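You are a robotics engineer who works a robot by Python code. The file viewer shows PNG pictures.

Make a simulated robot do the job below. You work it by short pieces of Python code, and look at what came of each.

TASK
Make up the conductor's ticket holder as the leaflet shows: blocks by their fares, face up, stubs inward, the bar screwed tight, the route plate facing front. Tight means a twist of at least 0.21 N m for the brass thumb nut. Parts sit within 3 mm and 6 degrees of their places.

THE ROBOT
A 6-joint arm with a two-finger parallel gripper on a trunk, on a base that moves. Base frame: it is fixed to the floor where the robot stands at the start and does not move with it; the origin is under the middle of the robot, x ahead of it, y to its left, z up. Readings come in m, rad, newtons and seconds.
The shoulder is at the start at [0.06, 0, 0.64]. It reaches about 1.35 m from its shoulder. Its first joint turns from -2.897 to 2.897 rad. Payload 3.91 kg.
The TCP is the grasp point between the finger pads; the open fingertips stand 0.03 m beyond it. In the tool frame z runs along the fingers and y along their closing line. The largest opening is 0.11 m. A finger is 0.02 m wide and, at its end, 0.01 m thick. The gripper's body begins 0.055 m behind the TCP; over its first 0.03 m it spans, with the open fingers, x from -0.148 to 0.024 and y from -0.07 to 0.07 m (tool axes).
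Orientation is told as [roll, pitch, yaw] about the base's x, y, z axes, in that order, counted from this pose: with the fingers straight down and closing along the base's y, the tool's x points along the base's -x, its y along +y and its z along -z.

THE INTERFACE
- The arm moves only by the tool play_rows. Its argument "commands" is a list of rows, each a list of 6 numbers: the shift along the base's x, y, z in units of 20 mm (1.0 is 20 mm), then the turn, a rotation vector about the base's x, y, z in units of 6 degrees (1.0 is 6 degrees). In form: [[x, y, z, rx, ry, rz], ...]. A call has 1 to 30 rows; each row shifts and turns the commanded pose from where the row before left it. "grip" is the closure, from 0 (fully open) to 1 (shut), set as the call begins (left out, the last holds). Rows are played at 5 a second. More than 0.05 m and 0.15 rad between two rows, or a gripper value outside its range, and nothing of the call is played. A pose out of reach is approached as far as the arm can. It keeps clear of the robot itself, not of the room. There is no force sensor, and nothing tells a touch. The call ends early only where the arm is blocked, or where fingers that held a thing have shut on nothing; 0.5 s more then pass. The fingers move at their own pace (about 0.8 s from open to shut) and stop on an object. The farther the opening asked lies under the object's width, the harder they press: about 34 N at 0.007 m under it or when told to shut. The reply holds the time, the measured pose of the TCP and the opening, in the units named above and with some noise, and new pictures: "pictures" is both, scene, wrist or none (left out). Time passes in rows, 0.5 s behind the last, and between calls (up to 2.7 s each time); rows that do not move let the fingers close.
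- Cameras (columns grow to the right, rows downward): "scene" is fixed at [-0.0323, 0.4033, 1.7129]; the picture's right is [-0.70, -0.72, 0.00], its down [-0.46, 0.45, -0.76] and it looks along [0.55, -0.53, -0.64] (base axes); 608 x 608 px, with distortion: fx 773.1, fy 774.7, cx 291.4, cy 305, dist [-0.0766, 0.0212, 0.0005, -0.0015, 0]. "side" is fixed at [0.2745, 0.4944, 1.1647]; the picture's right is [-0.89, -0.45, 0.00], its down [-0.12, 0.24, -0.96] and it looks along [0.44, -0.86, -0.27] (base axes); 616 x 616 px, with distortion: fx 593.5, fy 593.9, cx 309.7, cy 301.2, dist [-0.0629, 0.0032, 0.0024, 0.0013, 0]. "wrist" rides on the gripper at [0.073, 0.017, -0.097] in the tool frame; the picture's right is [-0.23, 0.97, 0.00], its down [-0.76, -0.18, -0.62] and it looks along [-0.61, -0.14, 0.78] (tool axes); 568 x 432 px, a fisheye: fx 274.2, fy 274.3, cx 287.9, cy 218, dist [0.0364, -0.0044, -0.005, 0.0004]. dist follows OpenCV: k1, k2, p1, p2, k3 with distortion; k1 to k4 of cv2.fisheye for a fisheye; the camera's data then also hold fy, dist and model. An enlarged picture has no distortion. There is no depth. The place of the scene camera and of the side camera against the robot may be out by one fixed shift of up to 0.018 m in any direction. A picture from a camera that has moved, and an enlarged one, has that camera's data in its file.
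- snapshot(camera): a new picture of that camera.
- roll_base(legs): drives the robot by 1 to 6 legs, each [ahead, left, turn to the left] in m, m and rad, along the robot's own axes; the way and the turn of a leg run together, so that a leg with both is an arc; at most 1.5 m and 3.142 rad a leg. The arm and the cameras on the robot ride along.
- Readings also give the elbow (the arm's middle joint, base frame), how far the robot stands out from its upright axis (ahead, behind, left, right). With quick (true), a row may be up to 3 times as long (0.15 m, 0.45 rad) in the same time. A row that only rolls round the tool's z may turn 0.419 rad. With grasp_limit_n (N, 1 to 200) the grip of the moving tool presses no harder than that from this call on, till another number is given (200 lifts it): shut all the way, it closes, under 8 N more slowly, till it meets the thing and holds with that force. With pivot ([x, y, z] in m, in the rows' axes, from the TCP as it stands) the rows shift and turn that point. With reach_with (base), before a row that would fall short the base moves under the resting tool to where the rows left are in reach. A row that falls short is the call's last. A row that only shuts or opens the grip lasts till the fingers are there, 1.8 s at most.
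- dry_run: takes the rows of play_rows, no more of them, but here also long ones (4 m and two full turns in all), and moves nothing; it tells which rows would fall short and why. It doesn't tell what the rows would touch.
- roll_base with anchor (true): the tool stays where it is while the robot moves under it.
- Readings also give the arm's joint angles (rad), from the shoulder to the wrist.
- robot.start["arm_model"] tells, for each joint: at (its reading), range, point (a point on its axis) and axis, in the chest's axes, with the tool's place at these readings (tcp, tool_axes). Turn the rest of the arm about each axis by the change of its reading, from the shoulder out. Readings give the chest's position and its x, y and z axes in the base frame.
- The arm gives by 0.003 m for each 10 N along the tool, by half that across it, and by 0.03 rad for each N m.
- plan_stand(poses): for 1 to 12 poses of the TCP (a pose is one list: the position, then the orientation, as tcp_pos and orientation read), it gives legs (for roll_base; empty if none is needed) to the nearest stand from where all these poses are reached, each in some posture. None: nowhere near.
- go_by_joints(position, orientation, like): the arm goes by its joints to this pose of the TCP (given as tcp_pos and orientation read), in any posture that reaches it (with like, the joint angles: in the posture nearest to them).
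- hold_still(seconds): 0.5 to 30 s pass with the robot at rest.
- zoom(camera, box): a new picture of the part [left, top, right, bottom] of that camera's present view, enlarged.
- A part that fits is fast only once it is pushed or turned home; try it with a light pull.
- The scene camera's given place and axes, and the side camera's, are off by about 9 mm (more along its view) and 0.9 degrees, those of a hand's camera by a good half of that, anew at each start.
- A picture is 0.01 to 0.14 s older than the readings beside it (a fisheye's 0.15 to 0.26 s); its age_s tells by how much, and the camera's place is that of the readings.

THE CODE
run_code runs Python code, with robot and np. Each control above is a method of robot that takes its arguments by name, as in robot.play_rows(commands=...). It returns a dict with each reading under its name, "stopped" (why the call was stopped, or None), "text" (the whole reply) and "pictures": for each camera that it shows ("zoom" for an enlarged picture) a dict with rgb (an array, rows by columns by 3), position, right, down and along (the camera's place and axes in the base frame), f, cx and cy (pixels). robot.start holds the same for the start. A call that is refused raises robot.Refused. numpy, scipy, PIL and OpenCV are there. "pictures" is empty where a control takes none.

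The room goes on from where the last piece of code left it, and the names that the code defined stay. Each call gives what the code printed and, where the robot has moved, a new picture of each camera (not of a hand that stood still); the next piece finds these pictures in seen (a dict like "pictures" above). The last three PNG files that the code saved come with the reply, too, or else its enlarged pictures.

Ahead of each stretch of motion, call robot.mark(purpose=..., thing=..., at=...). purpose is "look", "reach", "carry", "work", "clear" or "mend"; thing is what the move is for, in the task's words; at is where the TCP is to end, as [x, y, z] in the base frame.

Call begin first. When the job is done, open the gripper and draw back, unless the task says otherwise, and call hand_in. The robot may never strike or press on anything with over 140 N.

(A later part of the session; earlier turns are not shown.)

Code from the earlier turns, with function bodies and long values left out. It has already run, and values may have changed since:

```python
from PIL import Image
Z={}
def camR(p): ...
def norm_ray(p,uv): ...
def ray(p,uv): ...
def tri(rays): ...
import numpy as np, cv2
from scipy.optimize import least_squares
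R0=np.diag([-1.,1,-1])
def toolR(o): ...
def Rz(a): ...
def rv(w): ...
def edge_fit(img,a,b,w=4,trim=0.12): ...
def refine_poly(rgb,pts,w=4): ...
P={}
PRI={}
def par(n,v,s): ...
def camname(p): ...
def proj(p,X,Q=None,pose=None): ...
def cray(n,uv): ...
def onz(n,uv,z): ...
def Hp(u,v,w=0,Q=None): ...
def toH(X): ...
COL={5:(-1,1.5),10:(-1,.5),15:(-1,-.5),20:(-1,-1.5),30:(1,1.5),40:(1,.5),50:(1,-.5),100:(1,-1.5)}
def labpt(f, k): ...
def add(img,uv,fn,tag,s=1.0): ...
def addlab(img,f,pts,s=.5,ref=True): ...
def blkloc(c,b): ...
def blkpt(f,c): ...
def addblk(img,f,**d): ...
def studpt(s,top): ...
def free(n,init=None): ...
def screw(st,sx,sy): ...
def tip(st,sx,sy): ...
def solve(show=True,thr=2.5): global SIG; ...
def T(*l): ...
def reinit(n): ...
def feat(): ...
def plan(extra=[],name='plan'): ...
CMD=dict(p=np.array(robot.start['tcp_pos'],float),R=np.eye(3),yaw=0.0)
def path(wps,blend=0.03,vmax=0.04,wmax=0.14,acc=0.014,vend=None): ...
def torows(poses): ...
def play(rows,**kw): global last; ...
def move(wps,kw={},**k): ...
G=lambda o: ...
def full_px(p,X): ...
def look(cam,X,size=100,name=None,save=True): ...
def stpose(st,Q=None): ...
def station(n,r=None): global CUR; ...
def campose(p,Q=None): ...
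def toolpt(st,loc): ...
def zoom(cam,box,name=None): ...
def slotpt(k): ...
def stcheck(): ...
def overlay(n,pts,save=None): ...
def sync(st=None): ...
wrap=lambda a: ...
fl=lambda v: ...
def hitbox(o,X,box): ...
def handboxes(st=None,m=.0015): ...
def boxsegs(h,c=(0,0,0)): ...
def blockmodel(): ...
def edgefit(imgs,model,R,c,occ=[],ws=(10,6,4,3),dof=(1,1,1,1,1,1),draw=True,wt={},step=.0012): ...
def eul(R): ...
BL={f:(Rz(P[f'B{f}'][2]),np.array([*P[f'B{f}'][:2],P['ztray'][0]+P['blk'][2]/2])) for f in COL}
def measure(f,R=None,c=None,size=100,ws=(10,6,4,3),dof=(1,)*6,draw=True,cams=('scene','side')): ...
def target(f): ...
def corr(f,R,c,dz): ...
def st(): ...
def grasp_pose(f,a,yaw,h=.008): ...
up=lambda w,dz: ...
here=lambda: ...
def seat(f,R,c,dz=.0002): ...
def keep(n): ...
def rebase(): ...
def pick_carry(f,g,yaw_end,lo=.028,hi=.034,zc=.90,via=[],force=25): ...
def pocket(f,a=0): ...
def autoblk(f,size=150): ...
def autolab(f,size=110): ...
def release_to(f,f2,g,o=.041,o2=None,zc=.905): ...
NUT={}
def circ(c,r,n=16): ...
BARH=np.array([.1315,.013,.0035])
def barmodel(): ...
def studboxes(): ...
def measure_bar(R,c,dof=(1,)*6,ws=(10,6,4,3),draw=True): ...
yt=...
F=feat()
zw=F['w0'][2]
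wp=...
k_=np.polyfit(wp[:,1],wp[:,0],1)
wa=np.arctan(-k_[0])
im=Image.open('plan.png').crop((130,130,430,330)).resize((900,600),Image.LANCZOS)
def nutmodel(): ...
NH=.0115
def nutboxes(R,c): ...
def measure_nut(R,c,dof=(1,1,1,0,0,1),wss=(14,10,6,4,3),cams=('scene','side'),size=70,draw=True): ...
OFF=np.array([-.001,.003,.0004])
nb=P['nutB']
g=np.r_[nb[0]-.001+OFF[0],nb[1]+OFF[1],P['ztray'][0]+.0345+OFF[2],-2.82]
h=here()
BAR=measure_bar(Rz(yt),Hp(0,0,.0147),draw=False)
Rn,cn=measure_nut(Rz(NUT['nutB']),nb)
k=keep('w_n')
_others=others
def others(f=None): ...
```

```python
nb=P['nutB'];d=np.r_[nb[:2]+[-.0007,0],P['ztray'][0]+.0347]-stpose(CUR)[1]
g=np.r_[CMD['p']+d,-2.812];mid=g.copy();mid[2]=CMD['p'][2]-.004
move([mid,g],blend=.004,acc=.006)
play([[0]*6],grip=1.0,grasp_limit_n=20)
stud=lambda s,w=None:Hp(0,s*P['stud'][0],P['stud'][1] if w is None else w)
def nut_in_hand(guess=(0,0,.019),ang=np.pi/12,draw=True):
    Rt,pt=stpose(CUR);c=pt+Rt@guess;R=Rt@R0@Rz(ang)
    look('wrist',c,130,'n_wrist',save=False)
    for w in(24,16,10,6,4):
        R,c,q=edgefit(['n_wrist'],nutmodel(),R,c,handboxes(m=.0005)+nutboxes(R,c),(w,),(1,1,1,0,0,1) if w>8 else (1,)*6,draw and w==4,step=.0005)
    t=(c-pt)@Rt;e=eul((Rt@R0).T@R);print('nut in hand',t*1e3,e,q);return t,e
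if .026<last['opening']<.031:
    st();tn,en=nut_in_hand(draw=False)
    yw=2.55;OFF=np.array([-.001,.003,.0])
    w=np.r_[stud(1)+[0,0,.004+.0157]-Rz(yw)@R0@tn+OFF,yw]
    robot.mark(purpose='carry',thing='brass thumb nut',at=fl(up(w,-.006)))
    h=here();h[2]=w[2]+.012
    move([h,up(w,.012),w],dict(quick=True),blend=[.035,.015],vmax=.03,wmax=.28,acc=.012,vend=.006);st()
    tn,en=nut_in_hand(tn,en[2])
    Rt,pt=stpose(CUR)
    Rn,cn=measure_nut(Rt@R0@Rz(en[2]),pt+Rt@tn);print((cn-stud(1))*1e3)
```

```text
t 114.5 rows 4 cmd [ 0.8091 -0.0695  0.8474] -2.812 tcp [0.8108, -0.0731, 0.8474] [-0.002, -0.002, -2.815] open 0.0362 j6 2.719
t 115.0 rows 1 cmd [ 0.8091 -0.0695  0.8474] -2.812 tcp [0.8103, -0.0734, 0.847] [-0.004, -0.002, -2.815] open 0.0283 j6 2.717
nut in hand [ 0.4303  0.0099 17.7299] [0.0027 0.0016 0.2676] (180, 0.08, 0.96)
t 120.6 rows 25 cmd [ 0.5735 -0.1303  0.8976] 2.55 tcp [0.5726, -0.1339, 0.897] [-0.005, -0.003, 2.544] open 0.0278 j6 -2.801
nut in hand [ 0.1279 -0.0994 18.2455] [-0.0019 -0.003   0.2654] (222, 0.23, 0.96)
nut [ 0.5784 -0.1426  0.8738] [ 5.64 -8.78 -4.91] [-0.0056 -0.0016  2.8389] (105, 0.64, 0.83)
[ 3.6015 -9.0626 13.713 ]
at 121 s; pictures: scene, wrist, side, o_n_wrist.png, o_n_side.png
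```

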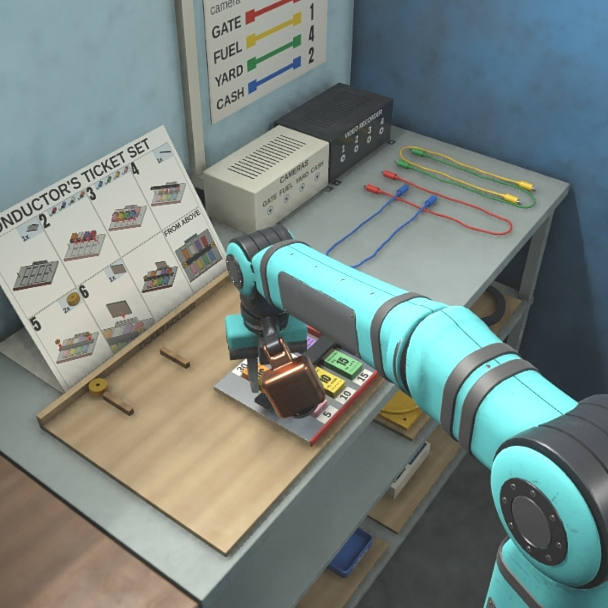

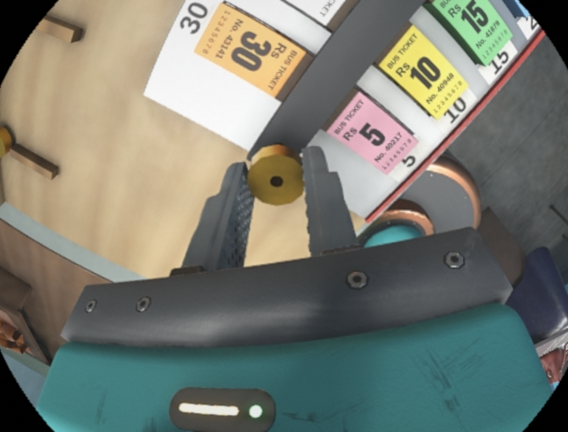

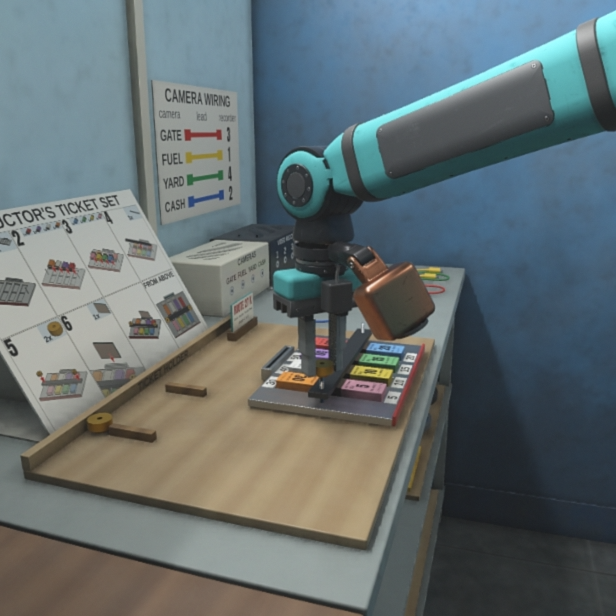

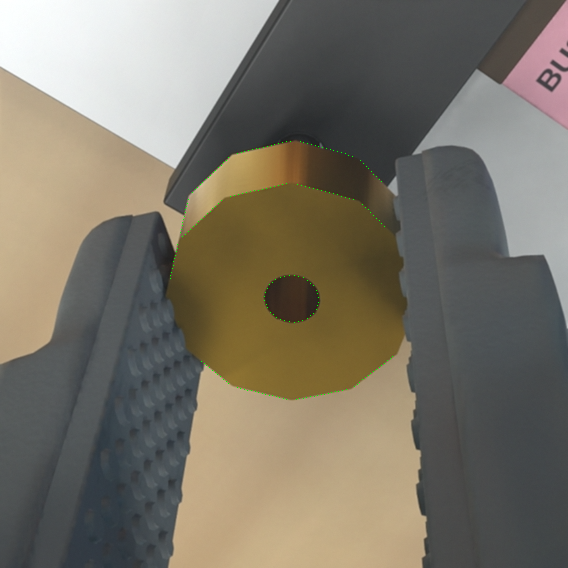

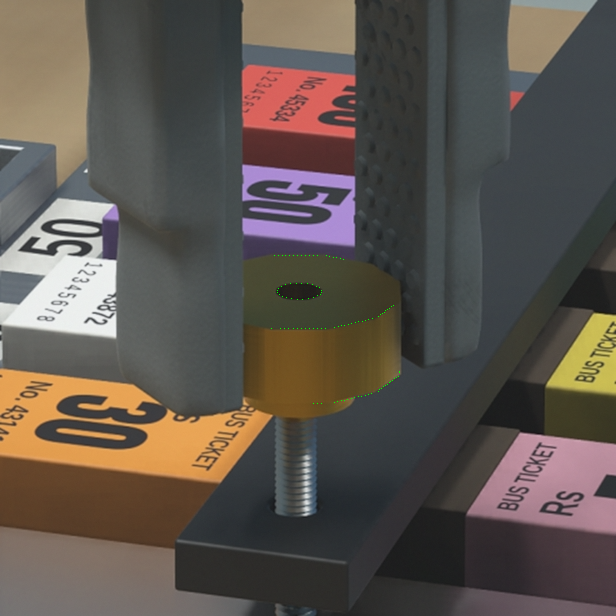

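```python
for f in(5,30):
    print(f,toH(BL[f][1]))
MEAS={5:(-.0003,.0007,.002),30:(-.0002,.0002,0.),20:(.00036,-.00077,.001),100:(-.00016,-.00085,0.),40:(.0001,.0001,.009)}
def placedpt(f,k):
    def fn(Q):
        s,j=COL[f];du,dv,dy=MEAS[f];l=Rz(dy+(np.pi if s>0 else 0))@blkloc(k,Q['blk'])
        return Hp(s*.0376-.0003+du+l[0],j*.05+.0002+dv+l[1],-.00572+l[2],Q)
    return fn
def autoplaced(f,size=130,save=True):
    n=f'w{CUR}p{f}';ks=['EL','ER','MR','ML'];X=np.array([placedpt(f,k)(P) for k in ks]);look('wrist',X.mean(0),size,n,save=False)
    q=proj(Z[n],X);q0=q.copy()
    for w in(14,6):q=refine_poly(Z[n]['rgb'],q,w)
    print(n,(q-q0).round(1).tolist())
    if save:
        im=Z[n]['rgb'].copy();cv2.polylines(im,[q.round().astype(np.int32)],True,(0,255,0));Image.fromarray(im).save(n+'.png')
    return [(n,u,placedpt(f,k),f'P{f}{k}',1.5) for k,u in zip(ks,q)]
def fit_station(obs,t0=None,tobs=[]):
    key='e_'+CUR;t0=np.zeros(3) if t0 is None else t0
    def res(x):
        Q=dict(P);Q[key]=x[:6];Rt,pt=stpose(CUR,Q)
        r=[(proj(Z[i],fn(Q),Q)-uv)/s for i,uv,fn,tag,s in obs]+[(proj(Z[i],pt+Rt@(t0+x[6:]),Q)-np.array(uv))/s for i,uv,s in tobs]
        return np.concatenate(r+[x[:6]/PRI[key][1],x[6:]/.0005])
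    o=least_squares(res,np.zeros(9),loss='soft_l1',f_scale=1.5,x_scale=1e-3);P[key]=o.x[:6].copy()
    print('e',o.x*1e3,'res',o.fun[:-9].round(1));return t0+o.x[6:]
ob=autoplaced(30)+autoplaced(5)
t2=fit_station(ob,tn,[('n_side',(298.5,290.5),.7),('n_wrist',(292,298.5),1)])
Rt,pt=stpose(CUR);print('nut top - stud top',(pt+Rt@t2-stud(1))*1e3,'hand-cmd',pt-CMD['p'])
```

```text
5 [-0.0379  0.0752  0.0028]
30 [0.0373 0.0752 0.0028]
ws47p30 [[4.3, 1.9], [4.8, 3.0], [6.1, 1.7], [6.2, 0.8]]
ws47p5 [[9.0, 1.5], [10.5, 0.6], [10.0, 0.6], [8.6, 1.6]]
e [ 1.0933  0.8007 -0.857   0.2066  0.5729 -3.933   0.1142  0.0528 -0.1601] res [ 0.9 -0.4  0.3 -0.2  0.1  0.2  0.5  0.1 -0.  -0.  -0.2  0.  -0.6  0.2 -0.3  0.2  0.5  0.  -0.5 -0.1]
nut top - stud top [-0.8915  0.4122 17.9238] hand-cmd [ 0.0002 -0.0028 -0.0014]
at 121 s; pictures: ws47p30.png, ws47p5.png
```

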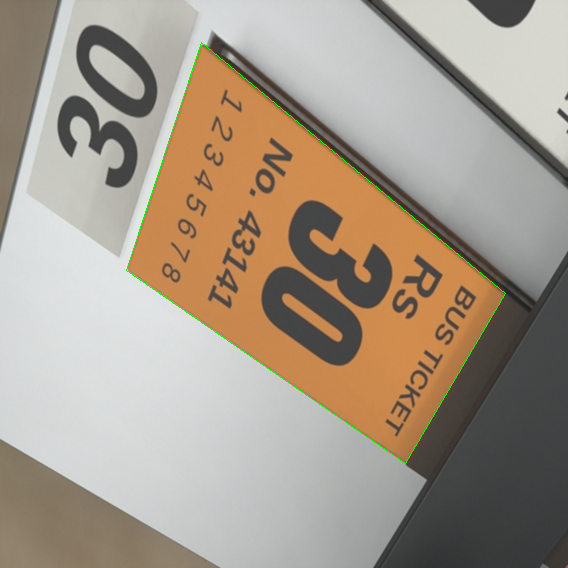

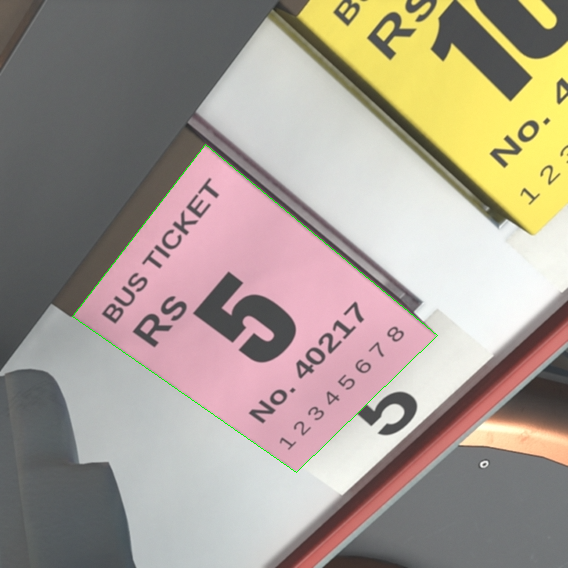

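```python
d=stud(1)-(pt+Rt@t2);d[2]=0;w=np.r_[CMD['p']+d,CMD['yaw']]
play(torows(np.array([up(w,-.0004),up(w,-.0016),up(w,-.0033),up(w,-.005)])));st()
def nut_state(s,zguess,ang=None,draw=True,cams=('side',)):
    Rt,pt=stpose(CUR);R=Rz(last['orientation'][2]+np.pi/12) if ang is None else Rz(ang)
    c=stud(s)+[0,0,zguess]
    R,c=measure_nut(R,c,dof=(1,len(cams)>1,1,0,0,1),cams=cams,draw=draw)
    print(' nut top - stud top',((c-stud(s))*1e3).round(2),'angle deg mod30',round(np.degrees(eul(R)[2])%30,1));return R,c
Rn,cn=nut_state(1,.0135);tn,en=nut_in_hand(tn,en[2])
```

```text
t 121.7 rows 4 cmd [ 0.5743 -0.1307  0.8926] 2.55 tcp [0.5751, -0.1346, 0.8929] [-0.004, -0.003, 2.544] open 0.0278 j6 -2.8
nut [ 0.5753 -0.1335  0.8738] [0.45 0.   0.15] [0.     0.     2.8173] (123, 0.19, 0.83)
 nut top - stud top [ 0.45  0.   13.65] angle deg mod30 11.4
nut in hand [ 0.1171 -0.1005 18.2666] [-0.0034 -0.0028  0.2646] (222, 0.23, 0.96)
at 122 s; pictures: scene, wrist, side, o_n_side.png, o_n_wrist.png
```

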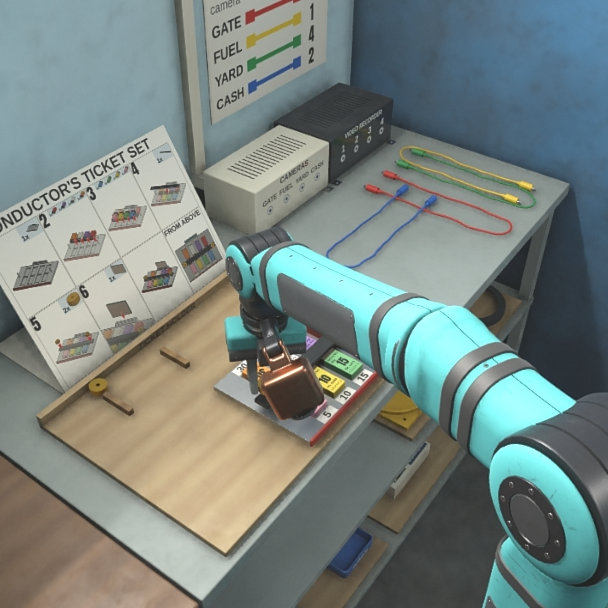

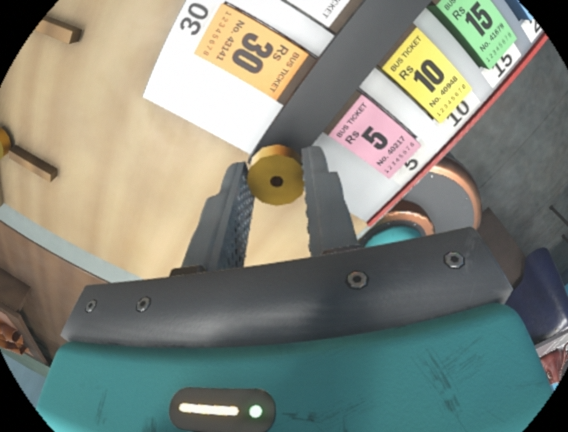

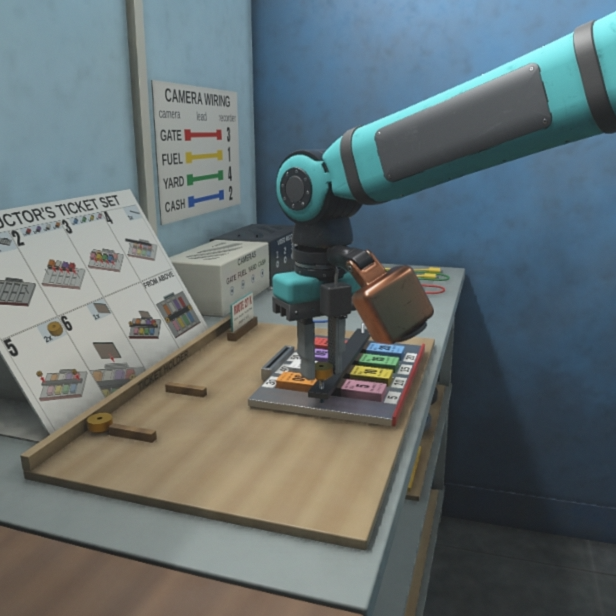

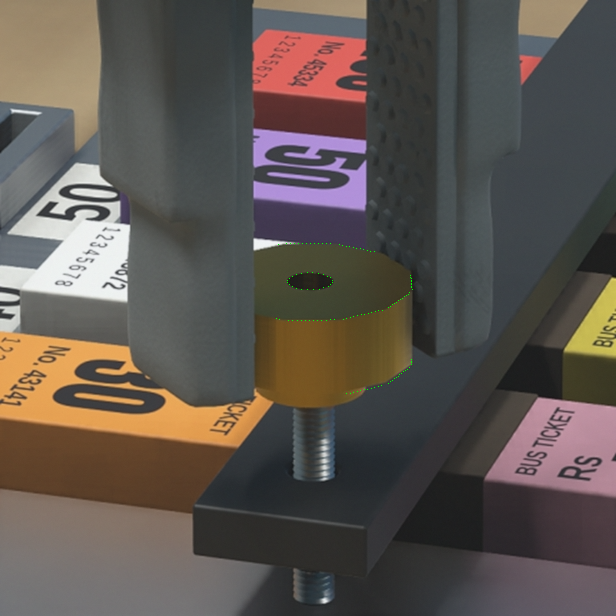

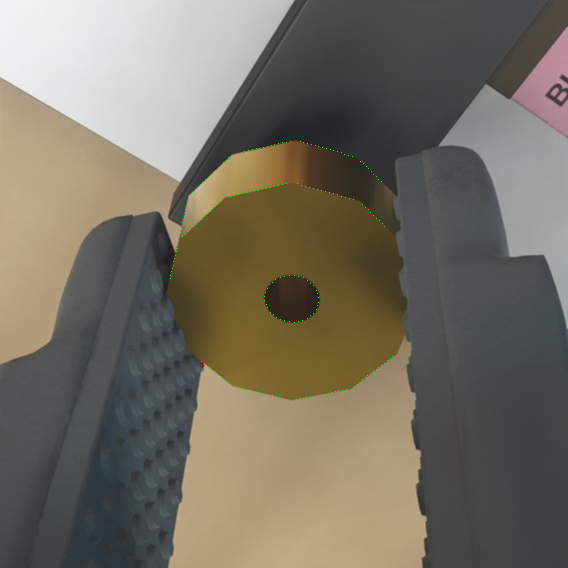

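```python
z0=cn[2]
play(torows(np.array([up(here(),-.001),up(here(),-.002)])));st()
Rn,cn=nut_state(1,z0-stud(1)[2]-.001);tn,en=nut_in_hand(tn,en[2],draw=False);print('sank',(z0-cn[2])*1e3)
```

```text
t 122.4 rows 2 cmd [ 0.5743 -0.1307  0.8906] 2.55 tcp [0.574, -0.1336, 0.8901] [-0.005, -0.003, 2.544] open 0.0278 j6 -2.801
nut [ 0.5747 -0.1335  0.8712] [-0.06  0.   -1.55] [0.     0.     2.8202] (117, 0.23, 0.8)
 nut top - stud top [-0.06  0.   11.09] angle deg mod30 11.6
nut in hand [ 0.118  -0.0964 18.2626] [-0.0041 -0.0024  0.2649] (222, 0.24, 0.96)
sank 2.5506666249490717
at 122 s; pictures: scene, wrist, side, o_n_side.png
```

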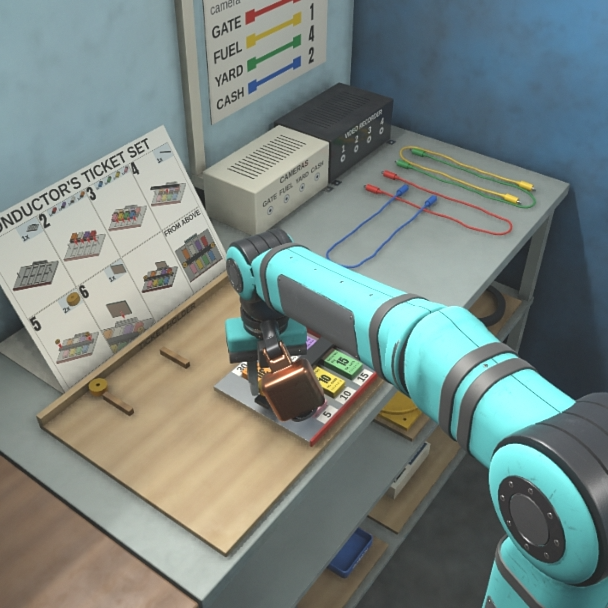

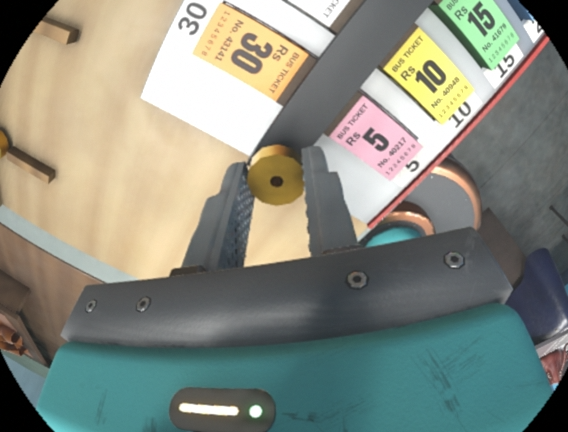

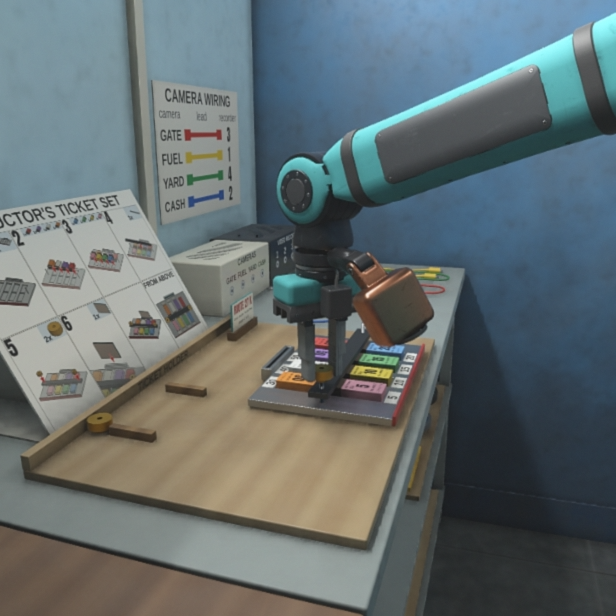

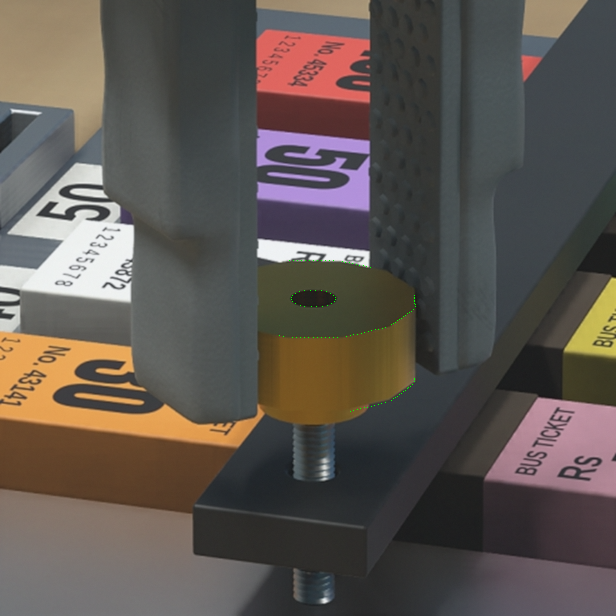

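```python
zref=CMD['p'][2]-cn[2]
for i in range(3):
    z0=cn[2]
    play(torows(np.array([up(here(),-.0015),up(here(),-.003),up(here(),-.004)])));st()
    Rn,cn=nut_state(1,z0-stud(1)[2]-.003);tn,en=nut_in_hand(tn,en[2],draw=False)
    lag=zref-(CMD['p'][2]-cn[2]);print('sank',(z0-cn[2])*1e3,'lag',lag*1e3)
    if lag>.0009 or lag<-.001:break
```

```text
t 123.4 rows 3 cmd [ 0.5743 -0.1307  0.8866] 2.55 tcp [0.5731, -0.1339, 0.8867] [-0.005, -0.003, 2.544] open 0.0278 j6 -2.801
nut [ 0.5742 -0.1335  0.867 ] [-0.64  0.   -1.24] [0.     0.     2.8194] (122, 0.26, 0.83)
 nut top - stud top [-0.64  0.    6.86] angle deg mod30 11.5
nut in hand [ 0.1386 -0.0895 18.2164] [-0.004  -0.0014  0.2656] (222, 0.25, 0.96)
sank 4.238070198240518 lag -0.23807019824051423
t 124.1 rows 3 cmd [ 0.5743 -0.1307  0.8826] 2.55 tcp [0.5735, -0.1343, 0.8831] [-0.005, -0.003, 2.544] open 0.0281 j6 -2.8
nut [ 0.5746 -0.1335  0.8643] [-0.24  0.    0.27] [0.     0.     2.7655] (141, 0.21, 0.78)
 nut top - stud top [-0.24  0.    4.12] angle deg mod30 8.4
nut in hand [ 0.2933 -0.0557 18.2463] [-0.0019  0.0012  0.2517] (224, 0.25, 0.94)
sank 2.7333508176602406 lag 1.0285789840992487
at 124 s; pictures: scene, wrist, side, o_n_side.png
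```

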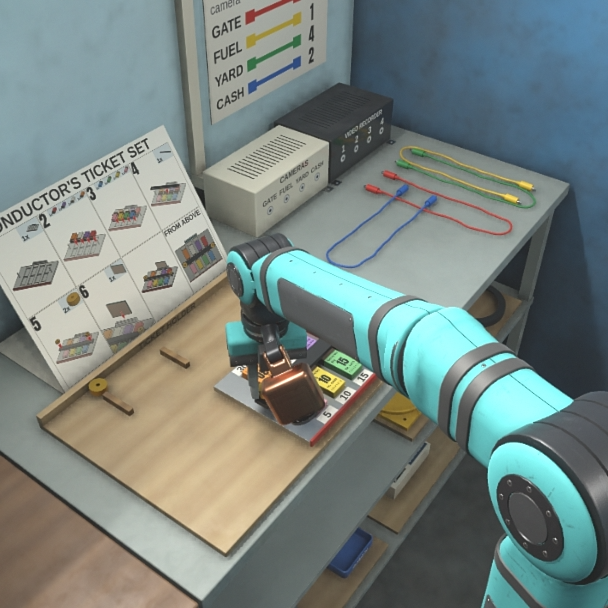

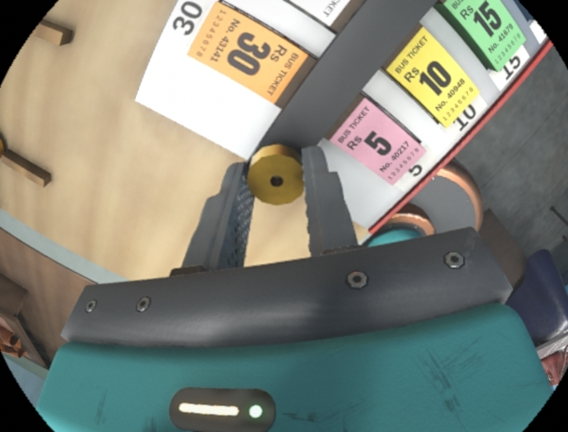

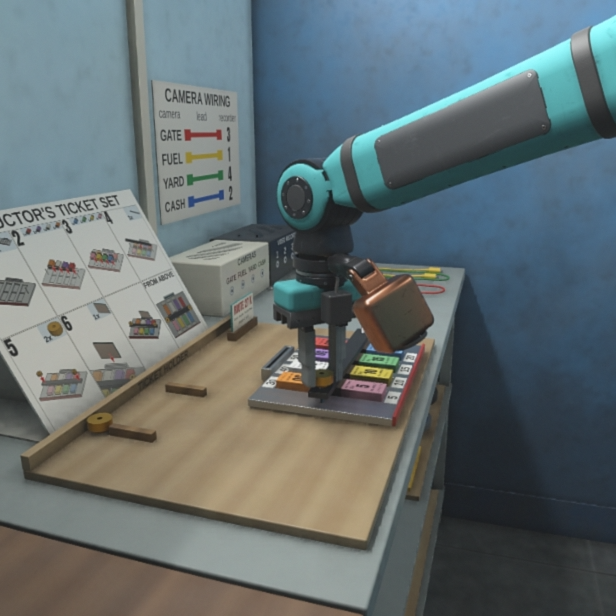

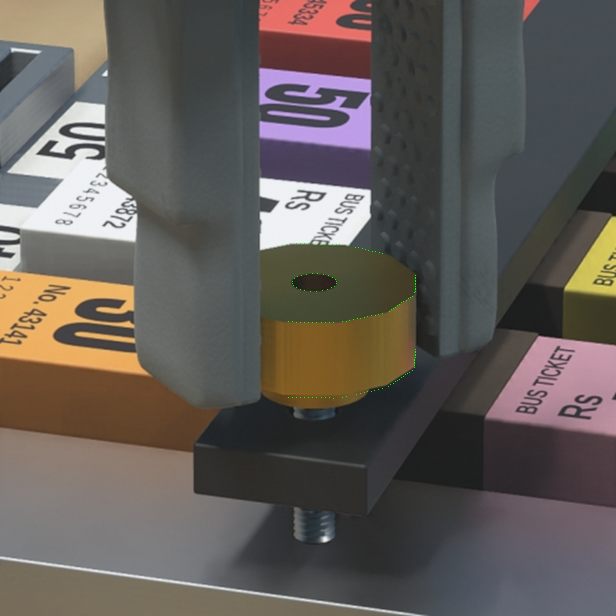

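```python
def spin(a,wmax=.40,acc=.16,**kw):
    for n in range(1,60):
        k=np.arange(n);v=np.minimum(np.minimum((k+1)*acc,(n-k)*acc),wmax)
        if v.sum()>=abs(a):break
    v=v/v.sum()*a
    return play([[0,0,0,0,0,x/np.radians(6)] for x in v],**kw)
robot.mark(purpose='work',thing='brass thumb nut',at=fl(here()))
z0=cn[2]
spin(-3.45);st()
Rn,cn=nut_state(1,z0-stud(1)[2]-.001,cams=('scene','side'));tn,en=nut_in_hand(tn,en[2]);print('sank',(z0-cn[2])*1e3)
```

```text
t 126.9 rows 11 cmd [ 0.5743 -0.1307  0.8826] -0.9 tcp [0.5749, -0.1338, 0.8824] [0.003, -0.001, -0.905] open 0.0274 j6 0.648
nut [ 0.5749 -0.1337  0.8636] [ 0.05 -0.23  0.31] [ 0.      0.     -0.7481] (311, 0.45, 0.78)
 nut top - stud top [ 0.05 -0.23  3.43] angle deg mod30 17.1
nut in hand [ 0.0687 -0.06   18.3035] [-0.0051 -0.0057  0.1651] (213, 0.21, 0.92)
sank 0.6946689087069524
at 127 s; pictures: scene, wrist, side, o_n_scene.png, o_n_side.png, o_n_wrist.png
```

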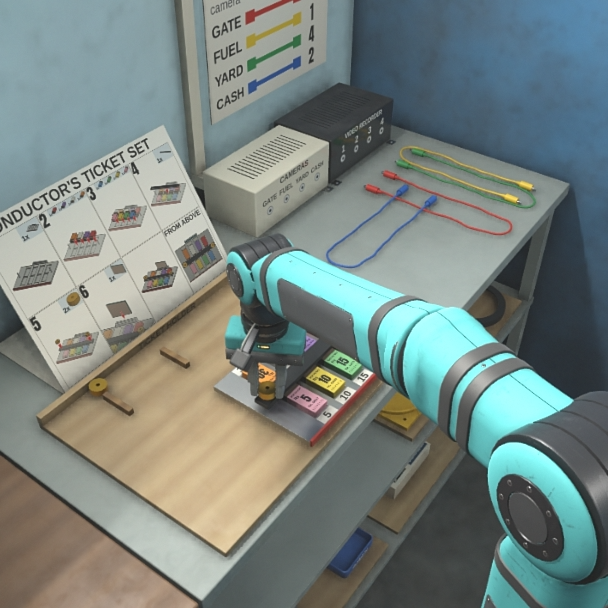

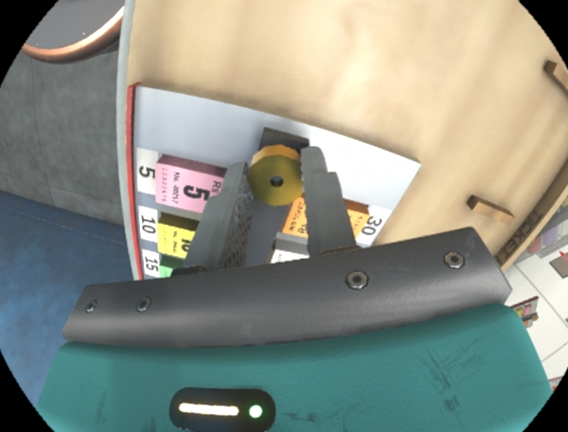

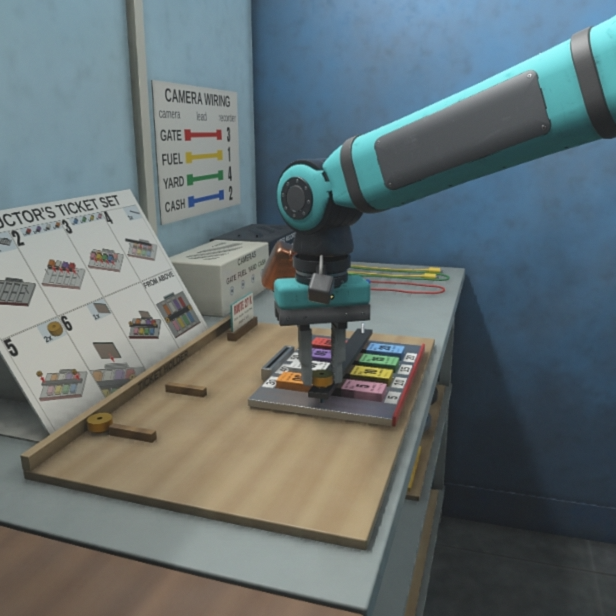

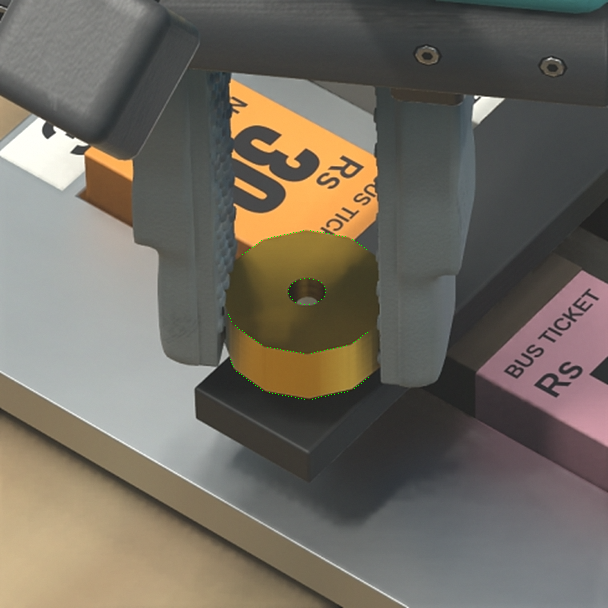

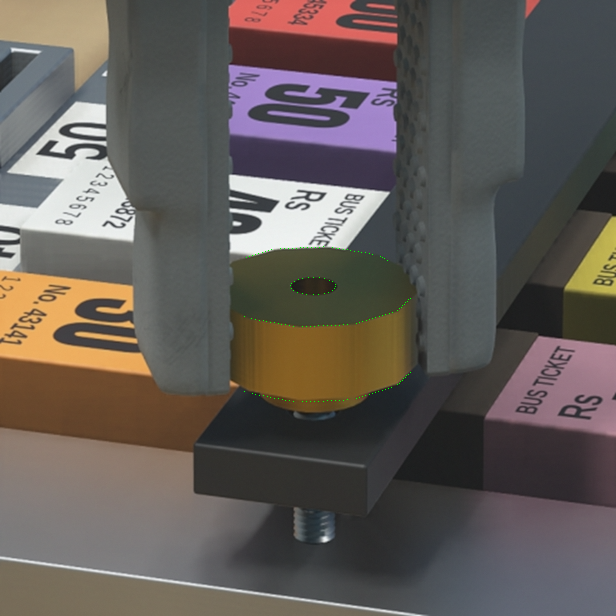

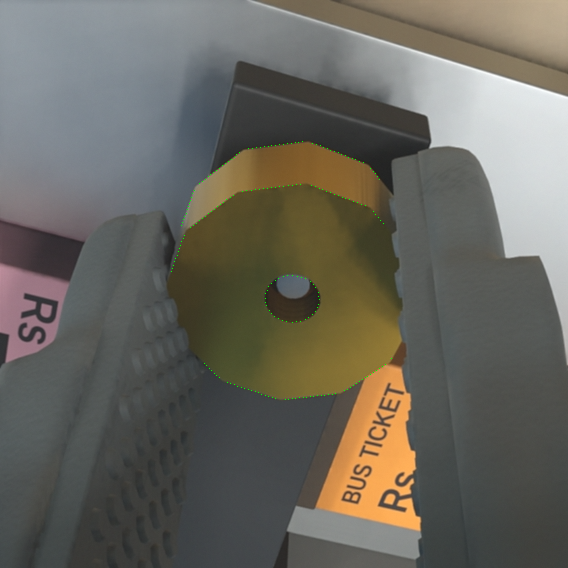

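```python
def spinrows(a,wmax=.40,acc=.14):
    for n in range(1,60):
        k=np.arange(n);v=np.minimum(np.minimum((k+1)*acc,(n-k)*acc),wmax)
        if v.sum()>=abs(a):break
    return [[0,0,0,0,0,x/np.radians(6)] for x in v/v.sum()*a]
def nut_angle_in_hand(t):
    Rt,pt=stpose(CUR);c=pt+Rt@t;look('wrist',c,130,'n_wrist',save=False);best=None
    for a in np.arange(3)*np.pi/18:
        R=Rt@R0@Rz(a);cc=c
        for w in(14,8,5,3):R,cc,q=edgefit(['n_wrist'],nutmodel(),R,cc,handboxes(m=.0005)+nutboxes(R,cc),(w,),(1,1,1,0,0,1),False,step=.0005)
        if best is None or q[0]*q[2]>best[0]:best=(q[0]*q[2],R,cc,q)
    _,R,cc,q=best;return (cc-pt)@Rt,eul((Rt@R0).T@R)[2]%(np.pi/6),q
NL=[]
def report(s,draw=False):
    global tn,cn,an
    st();tn,an,q=nut_angle_in_hand(tn)
    Rn,cn=nut_state(s,cn[2]-stud(s)[2]-.0004,ang=last['orientation'][2]+an,draw=draw)
    NL.append((s,CMD['yaw'],last['orientation'][2],an,cn[2]-stud(s)[2],last['opening']))
    print(' in hand',(tn*1e3).round(2),'angle',round(np.degrees(an),1),q,'yaw lag',round(wrap(last['orientation'][2]-CMD['yaw']),4),'z lag',round((zref-(CMD['p'][2]-cn[2]))*1e3,2))
def rewind(a,dz,o=.038):
    rows=spinrows(a);rows[-1][2]=dz/.02
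    play([[0]*6]+rows,grip=G(o))
def stroke(a,force=20,**k):
    play([[0]*6],grip=1.0,grasp_limit_n=force);play(spinrows(-a,**k))
play(spinrows(-2.28));report(1)
rewind(5.76,(cn[2]+zref-.0007)-CMD['p'][2]);report(1)
stroke(5.76);report(1,True)
```

```text
t 129.1 rows 8 cmd [ 0.5743 -0.1307  0.8826] -3.18 tcp [0.5747, -0.1335, 0.882] [0.003, -0.002, 3.1] open 0.0274 j6 2.932
nut [ 0.5747 -0.1335  0.8634] [-0.16  0.    0.2 ] [ 0.      0.     -3.0247] (77, 0.4, 0.78)
 nut top - stud top [-0.16  0.    3.23] angle deg mod30 6.7
 in hand [ 0.07 -0.08 18.32] angle 9.4 (214, 0.24, 0.89) yaw lag -0.0032 z lag 0.13
t 133.6 rows 18 cmd [ 0.5743 -0.1307  0.882 ] 2.58 tcp [0.5737, -0.1324, 0.8806] [0.001, 0.001, 2.575] open 0.038 j6 -2.827
nut [ 0.5746 -0.1335  0.8633] [-0.22  0.    0.37] [0.     0.     2.7283] (182, 0.29, 0.73)
 nut top - stud top [-0.22  0.    3.2 ] angle deg mod30 6.3
 in hand [ 0.36  0.74 17.21] angle 9.7 (306, 0.24, 0.95) yaw lag -0.005 z lag 0.67
t 134.4 rows 1 cmd [ 0.5743 -0.1307  0.882 ] 2.58 tcp [0.5736, -0.1326, 0.8805] [0.001, -0.001, 2.575] open 0.0288 j6 -2.829
t 138.9 rows 17 cmd [ 0.5743 -0.1307  0.882 ] -3.18 tcp [0.5739, -0.1343, 0.8791] [0.004, 0.0, 3.096] open 0.0286 j6 2.936
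nut [ 0.5748 -0.1335  0.8624] [-0.04  0.   -0.52] [ 0.      0.     -3.0221] (80, 0.35, 0.74)
 nut top - stud top [-0.04  0.    2.28] angle deg mod30 6.8
 in hand [ 0.31 -0.08 17.09] angle 10.6 (230, 0.32, 0.9) yaw lag -0.0072 z lag -0.25
at 139 s; pictures: scene, wrist, side, o_n_side.png
```

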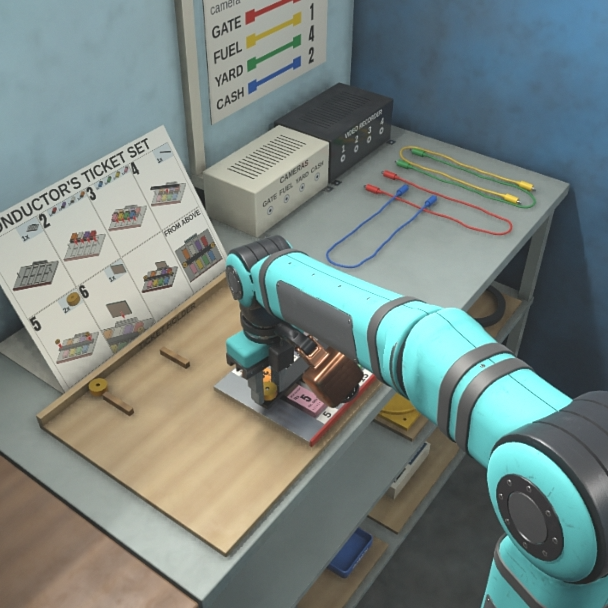

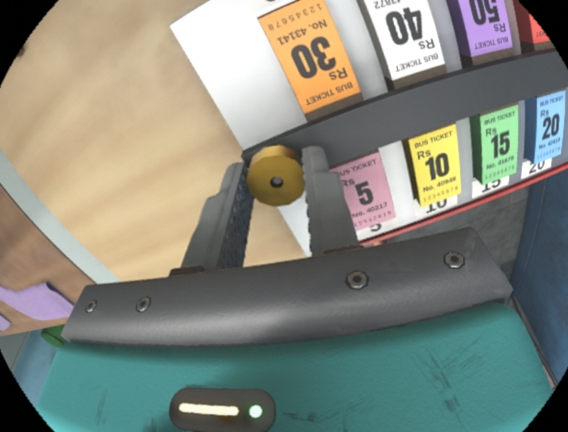

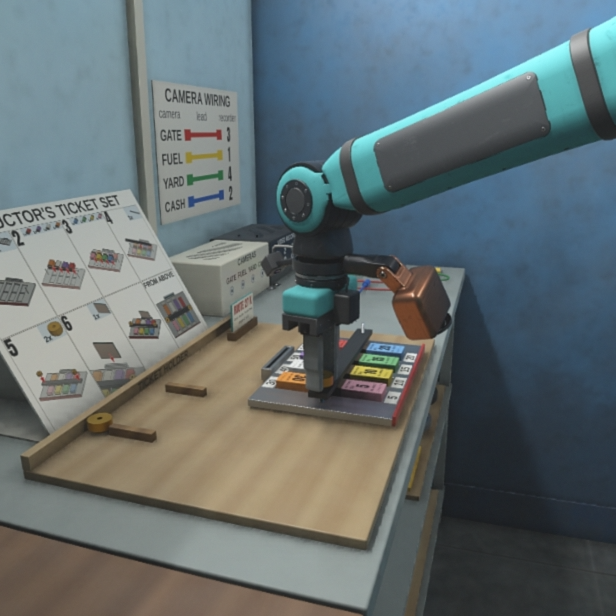

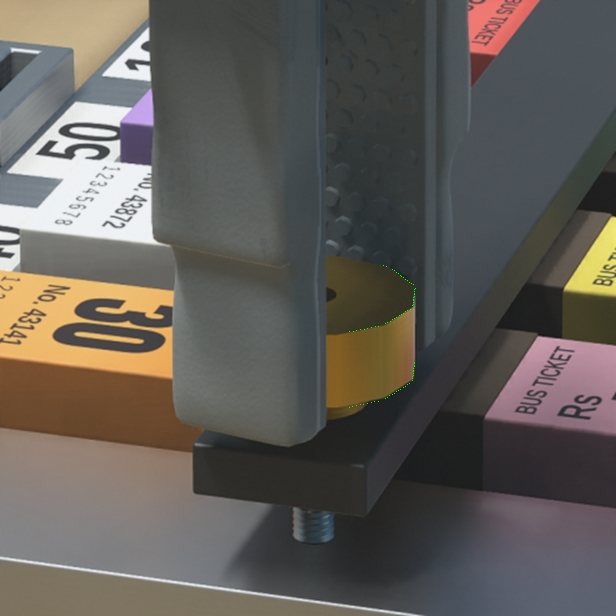

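```python
def regrip(s,ymax=None,tz=.0178):
    j6=last['joint angles'][-1];amax=j6+2.96 if ymax is None else ymax-CMD['yaw']
    a=an-np.pi/12;a+=np.floor((amax-a)/(np.pi/6))*np.pi/6
    rewind(a,(cn[2]+zref+(tz-.0183))-CMD['p'][2]);report(s)
for i in range(2):
    regrip(1);stroke(2.95-last['joint angles'][-1]);report(1,True)
```

```text
t 144.0 rows 18 cmd [ 0.5743 -0.1307  0.8812] 2.5027 tcp [0.5738, -0.1343, 0.8794] [0.001, -0.002, 2.496] open 0.0376 j6 -2.751
nut [ 0.5747 -0.1335  0.8624] [-0.08  0.    0.36] [0.     0.     2.7533] (186, 0.23, 0.76)
 nut top - stud top [-0.08  0.    2.24] angle deg mod30 7.8
 in hand [ 0.26  0.33 18.27] angle 14.9 (305, 0.2, 0.93) yaw lag -0.0067 z lag 0.46
t 145.0 rows 1 cmd [ 0.5743 -0.1307  0.8812] 2.5027 tcp [0.5739, -0.1341, 0.8792] [0.001, -0.003, 2.496] open 0.0295 j6 -2.751
t 149.3 rows 17 cmd [ 0.5743 -0.1307  0.8812] -3.1983 tcp [0.5731, -0.1335, 0.8811] [0.004, -0.003, 3.079] open 0.0293 j6 2.953
nut [ 0.5748 -0.1335  0.8615] [-0.01  0.   -0.47] [ 0.      0.     -2.9273] (70, 0.36, 0.7)
 nut top - stud top [-0.01  0.    1.37] angle deg mod30 12.3
 in hand [ 0.4  -0.07 17.32] angle 15.1 (239, 0.25, 0.95) yaw lag -0.0059 z lag -0.41
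t 153.7 rows 18 cmd [ 0.5743 -0.1307  0.8803] 2.5637 tcp [0.5735, -0.1341, 0.8804] [-0.005, -0.004, 2.555] open 0.0382 j6 -2.813
nut [ 0.5748 -0.1335  0.8615] [-0.06  0.    0.37] [0.     0.     2.8175] (173, 0.19, 0.74)
 nut top - stud top [-0.06  0.    1.33] angle deg mod30 11.4
 in hand [ 0.44  0.14 17.98] angle 15.4 (303, 0.21, 0.98) yaw lag -0.0087 z lag 0.47
t 154.5 rows 1 cmd [ 0.5743 -0.1307  0.8803] 2.5637 tcp [0.5733, -0.1342, 0.8804] [-0.004, -0.004, 2.555] open 0.0282 j6 -2.813
t 158.5 rows 17 cmd [ 0.5743 -0.1307  0.8803] -3.1993 tcp [0.574, -0.1334, 0.88] [0.004, 0.0, 3.075] open 0.028 j6 2.955
nut [ 0.5747 -0.1335  0.8606] [-0.13  0.   -0.45] [ 0.      0.     -2.9723] (78, 0.48, 0.73)
 nut top - stud top [-0.13  0.    0.48] angle deg mod30 9.7
 in hand [ 0.34 -0.07 17.72] angle 14.2 (223, 0.28, 0.96) yaw lag -0.0089 z lag -0.39
at 159 s; pictures: scene, wrist, side, o_n_side.png
```

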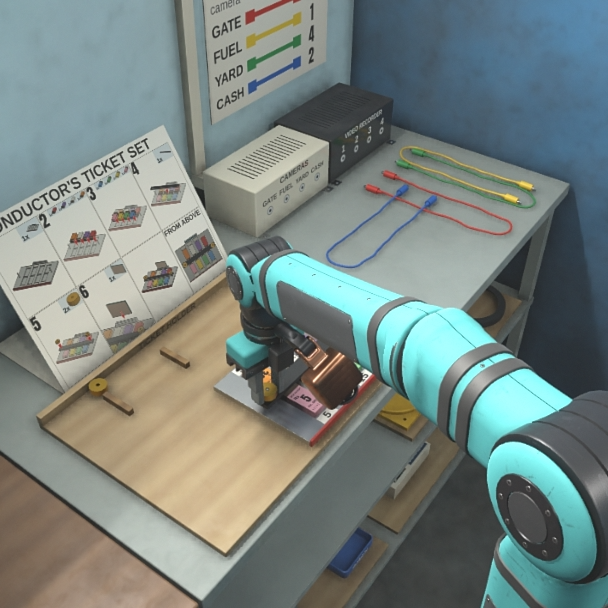

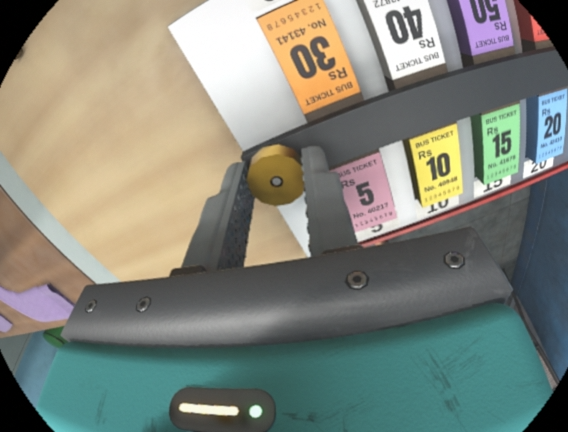

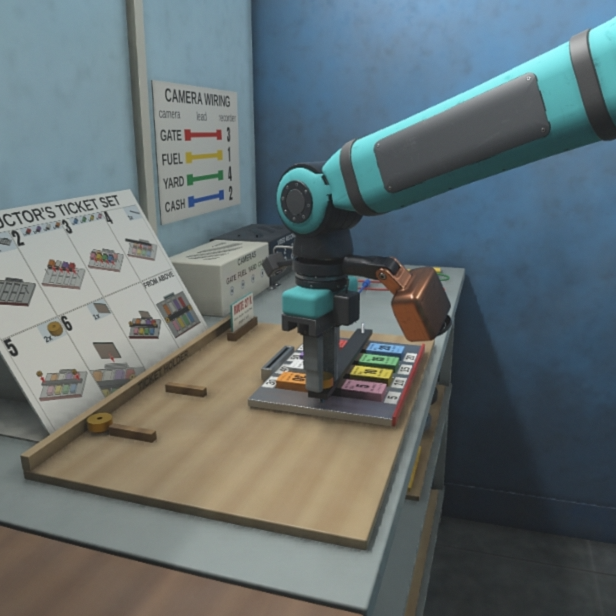

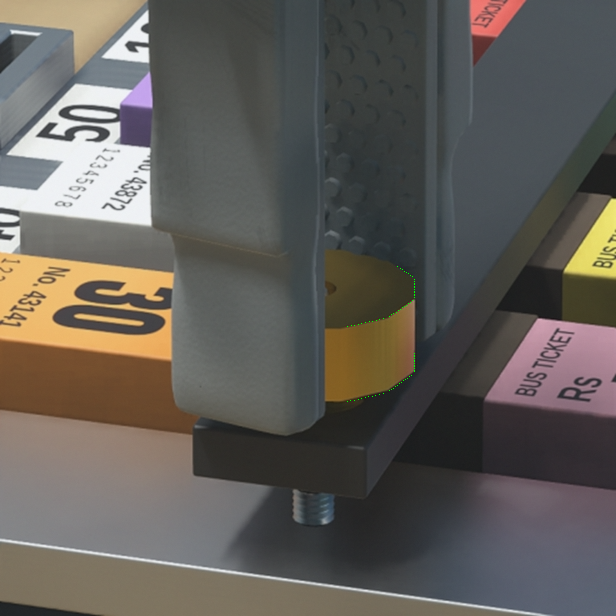

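```python
regrip(1)
play([[0]*6],grip=1.0,grasp_limit_n=20)
def turn_check(s,a,wmax=.3):
    a0=an;play(spinrows(-a,wmax=wmax));report(s,True)
    lag=wrap(last['orientation'][2]-CMD['yaw']);sl=(an-a0+np.pi/12)%(np.pi/6)-np.pi/12
    print('  >>> lag',round(lag,4),'j6+j1+yaw',round(last['joint angles'][-1]+last['joint angles'][0]+CMD['yaw'],4),'slip deg',round(np.degrees(sl),1))
    return lag>0.001 or abs(sl)>np.radians(2.5) or bool(last['stopped'])
for a in(1.833,1.309,.785,.785,.785):
    if turn_check(1,a):break
R,c=measure_bar(*BAR,draw=False);print(toH(c))
```

```text
t 163.0 rows 18 cmd [ 0.5743 -0.1307  0.8794] 2.5464 tcp [0.5748, -0.1333, 0.8805] [-0.002, 0.0, 2.54] open 0.038 j6 -2.798
nut [ 0.5747 -0.1335  0.8606] [-0.13  0.    0.35] [0.     0.     2.7901] (189, 0.24, 0.73)
 nut top - stud top [-0.13  0.    0.43] angle deg mod30 9.9
 in hand [ 0.2   0.34 17.98] angle 15.1 (304, 0.21, 0.96) yaw lag -0.0064 z lag 0.45
t 163.7 rows 1 cmd [ 0.5743 -0.1307  0.8794] 2.5464 tcp [0.5745, -0.1335, 0.8803] [-0.002, -0.002, 2.542] open 0.0283 j6 -2.8
t 165.9 rows 8 cmd [ 0.5743 -0.1307  0.8794] 0.7134 tcp [0.5745, -0.1337, 0.88] [0.001, -0.005, 0.702] open 0.0281 j6 -0.963
nut [ 0.5747 -0.1335  0.8603] [-0.15  0.    0.11] [0.     0.     0.9826] (68, 0.35, 0.81)
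 nut top - stud top [-0.15  0.    0.14] angle deg mod30 26.3
 in hand [-0.06 -0.06 17.88] angle 15.6 (216, 0.26, 0.97) yaw lag -0.0114 z lag 0.16
  >>> lag -0.0114 j6+j1+yaw 0.0084 slip deg 0.5
t 167.9 rows 6 cmd [ 0.5743 -0.1307  0.8794] -0.5956 tcp [0.5752, -0.1336, 0.879] [0.001, 0.003, -0.6] open 0.0274 j6 0.344
nut [ 0.5748 -0.1335  0.86  ] [-0.03  0.    0.18] [ 0.      0.     -0.2021] (130, 0.4, 0.67)
 nut top - stud top [-0.03  0.   -0.09] angle deg mod30 18.4
 in hand [ 0.08 -0.06 17.65] angle 22.4 (209, 0.3, 0.96) yaw lag -0.0044 z lag -0.07
  >>> lag -0.0044 j6+j1+yaw 0.0054 slip deg 6.7
bar [ 0.5921 -0.2471  0.8415] [-0.3   0.7   0.73] [0.0477 0.0069 1.7259] (1140, 0.32, 0.92)
[-0.0001  0.0004  0.0169]
at 168 s; pictures: scene, wrist, side, o_n_side.png
```

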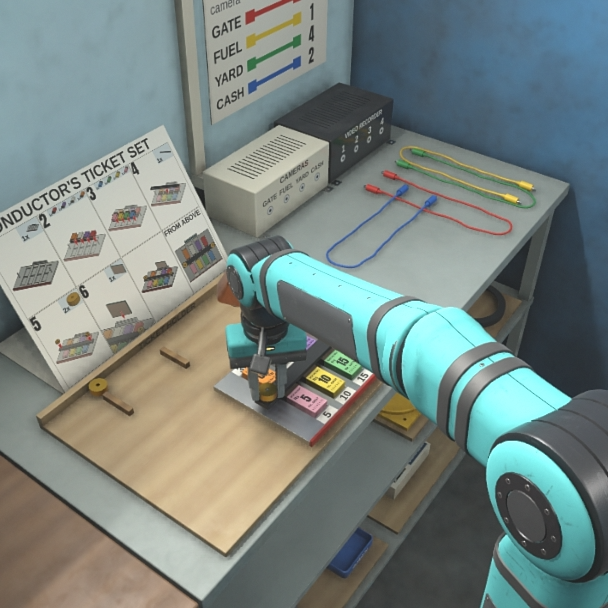

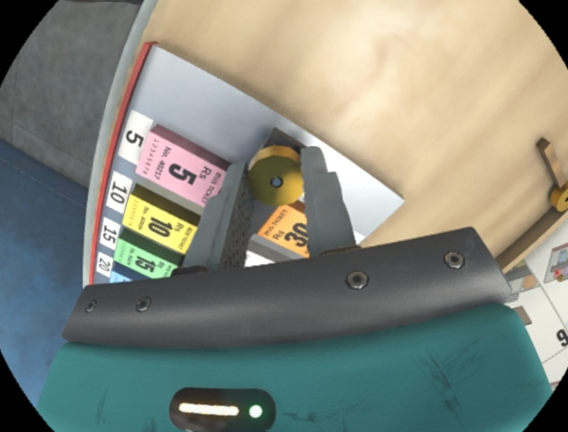

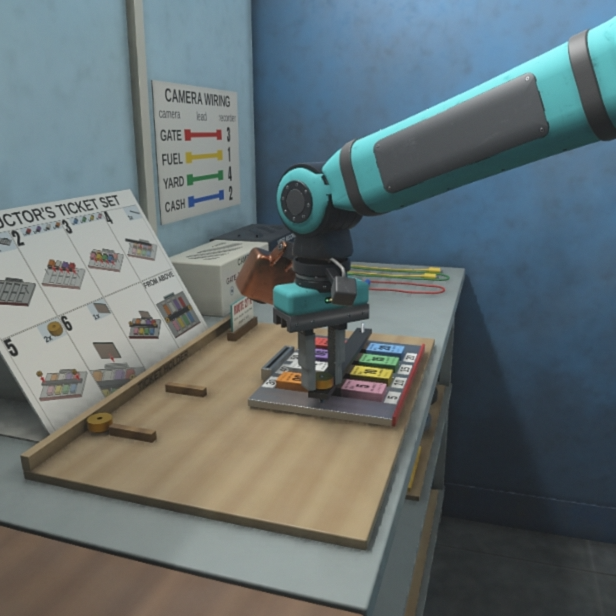

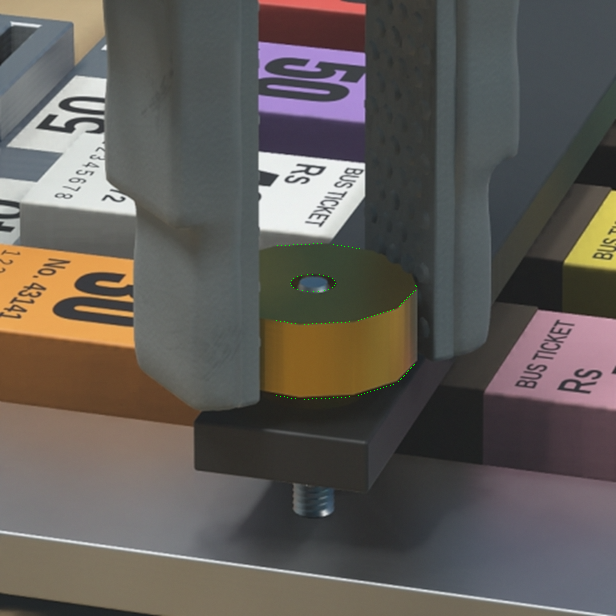

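```python
R,c=measure_bar(R,c);print(toH(c),toH(c+R@[.115,0,.0035]),toH(c+R@[-.115,0,.0035]))
print(toH(BAR[1]+BAR[0]@[.115,0,.0035]),toH(BAR[1]+BAR[0]@[-.115,0,.0035]))
look('side',stud(-1,.02),45,'x1');look('scene',stud(1,.02),60,'x2');look('wrist',stud(1,.03),130,'x3');
```

```text
bar [ 0.592  -0.247   0.8415] [-0.03  0.01  0.03] [0.0487 0.007  1.7259] (1124, 0.3, 0.92)
[-0.0001  0.0004  0.0169] [-0.0003  0.1154  0.0196] [ 0.0005 -0.1146  0.0212]
[0.0003 0.1146 0.0196] [ 0.0002 -0.1154  0.0198]
at 168 s; pictures: x1.png, x2.png, x3.png
```

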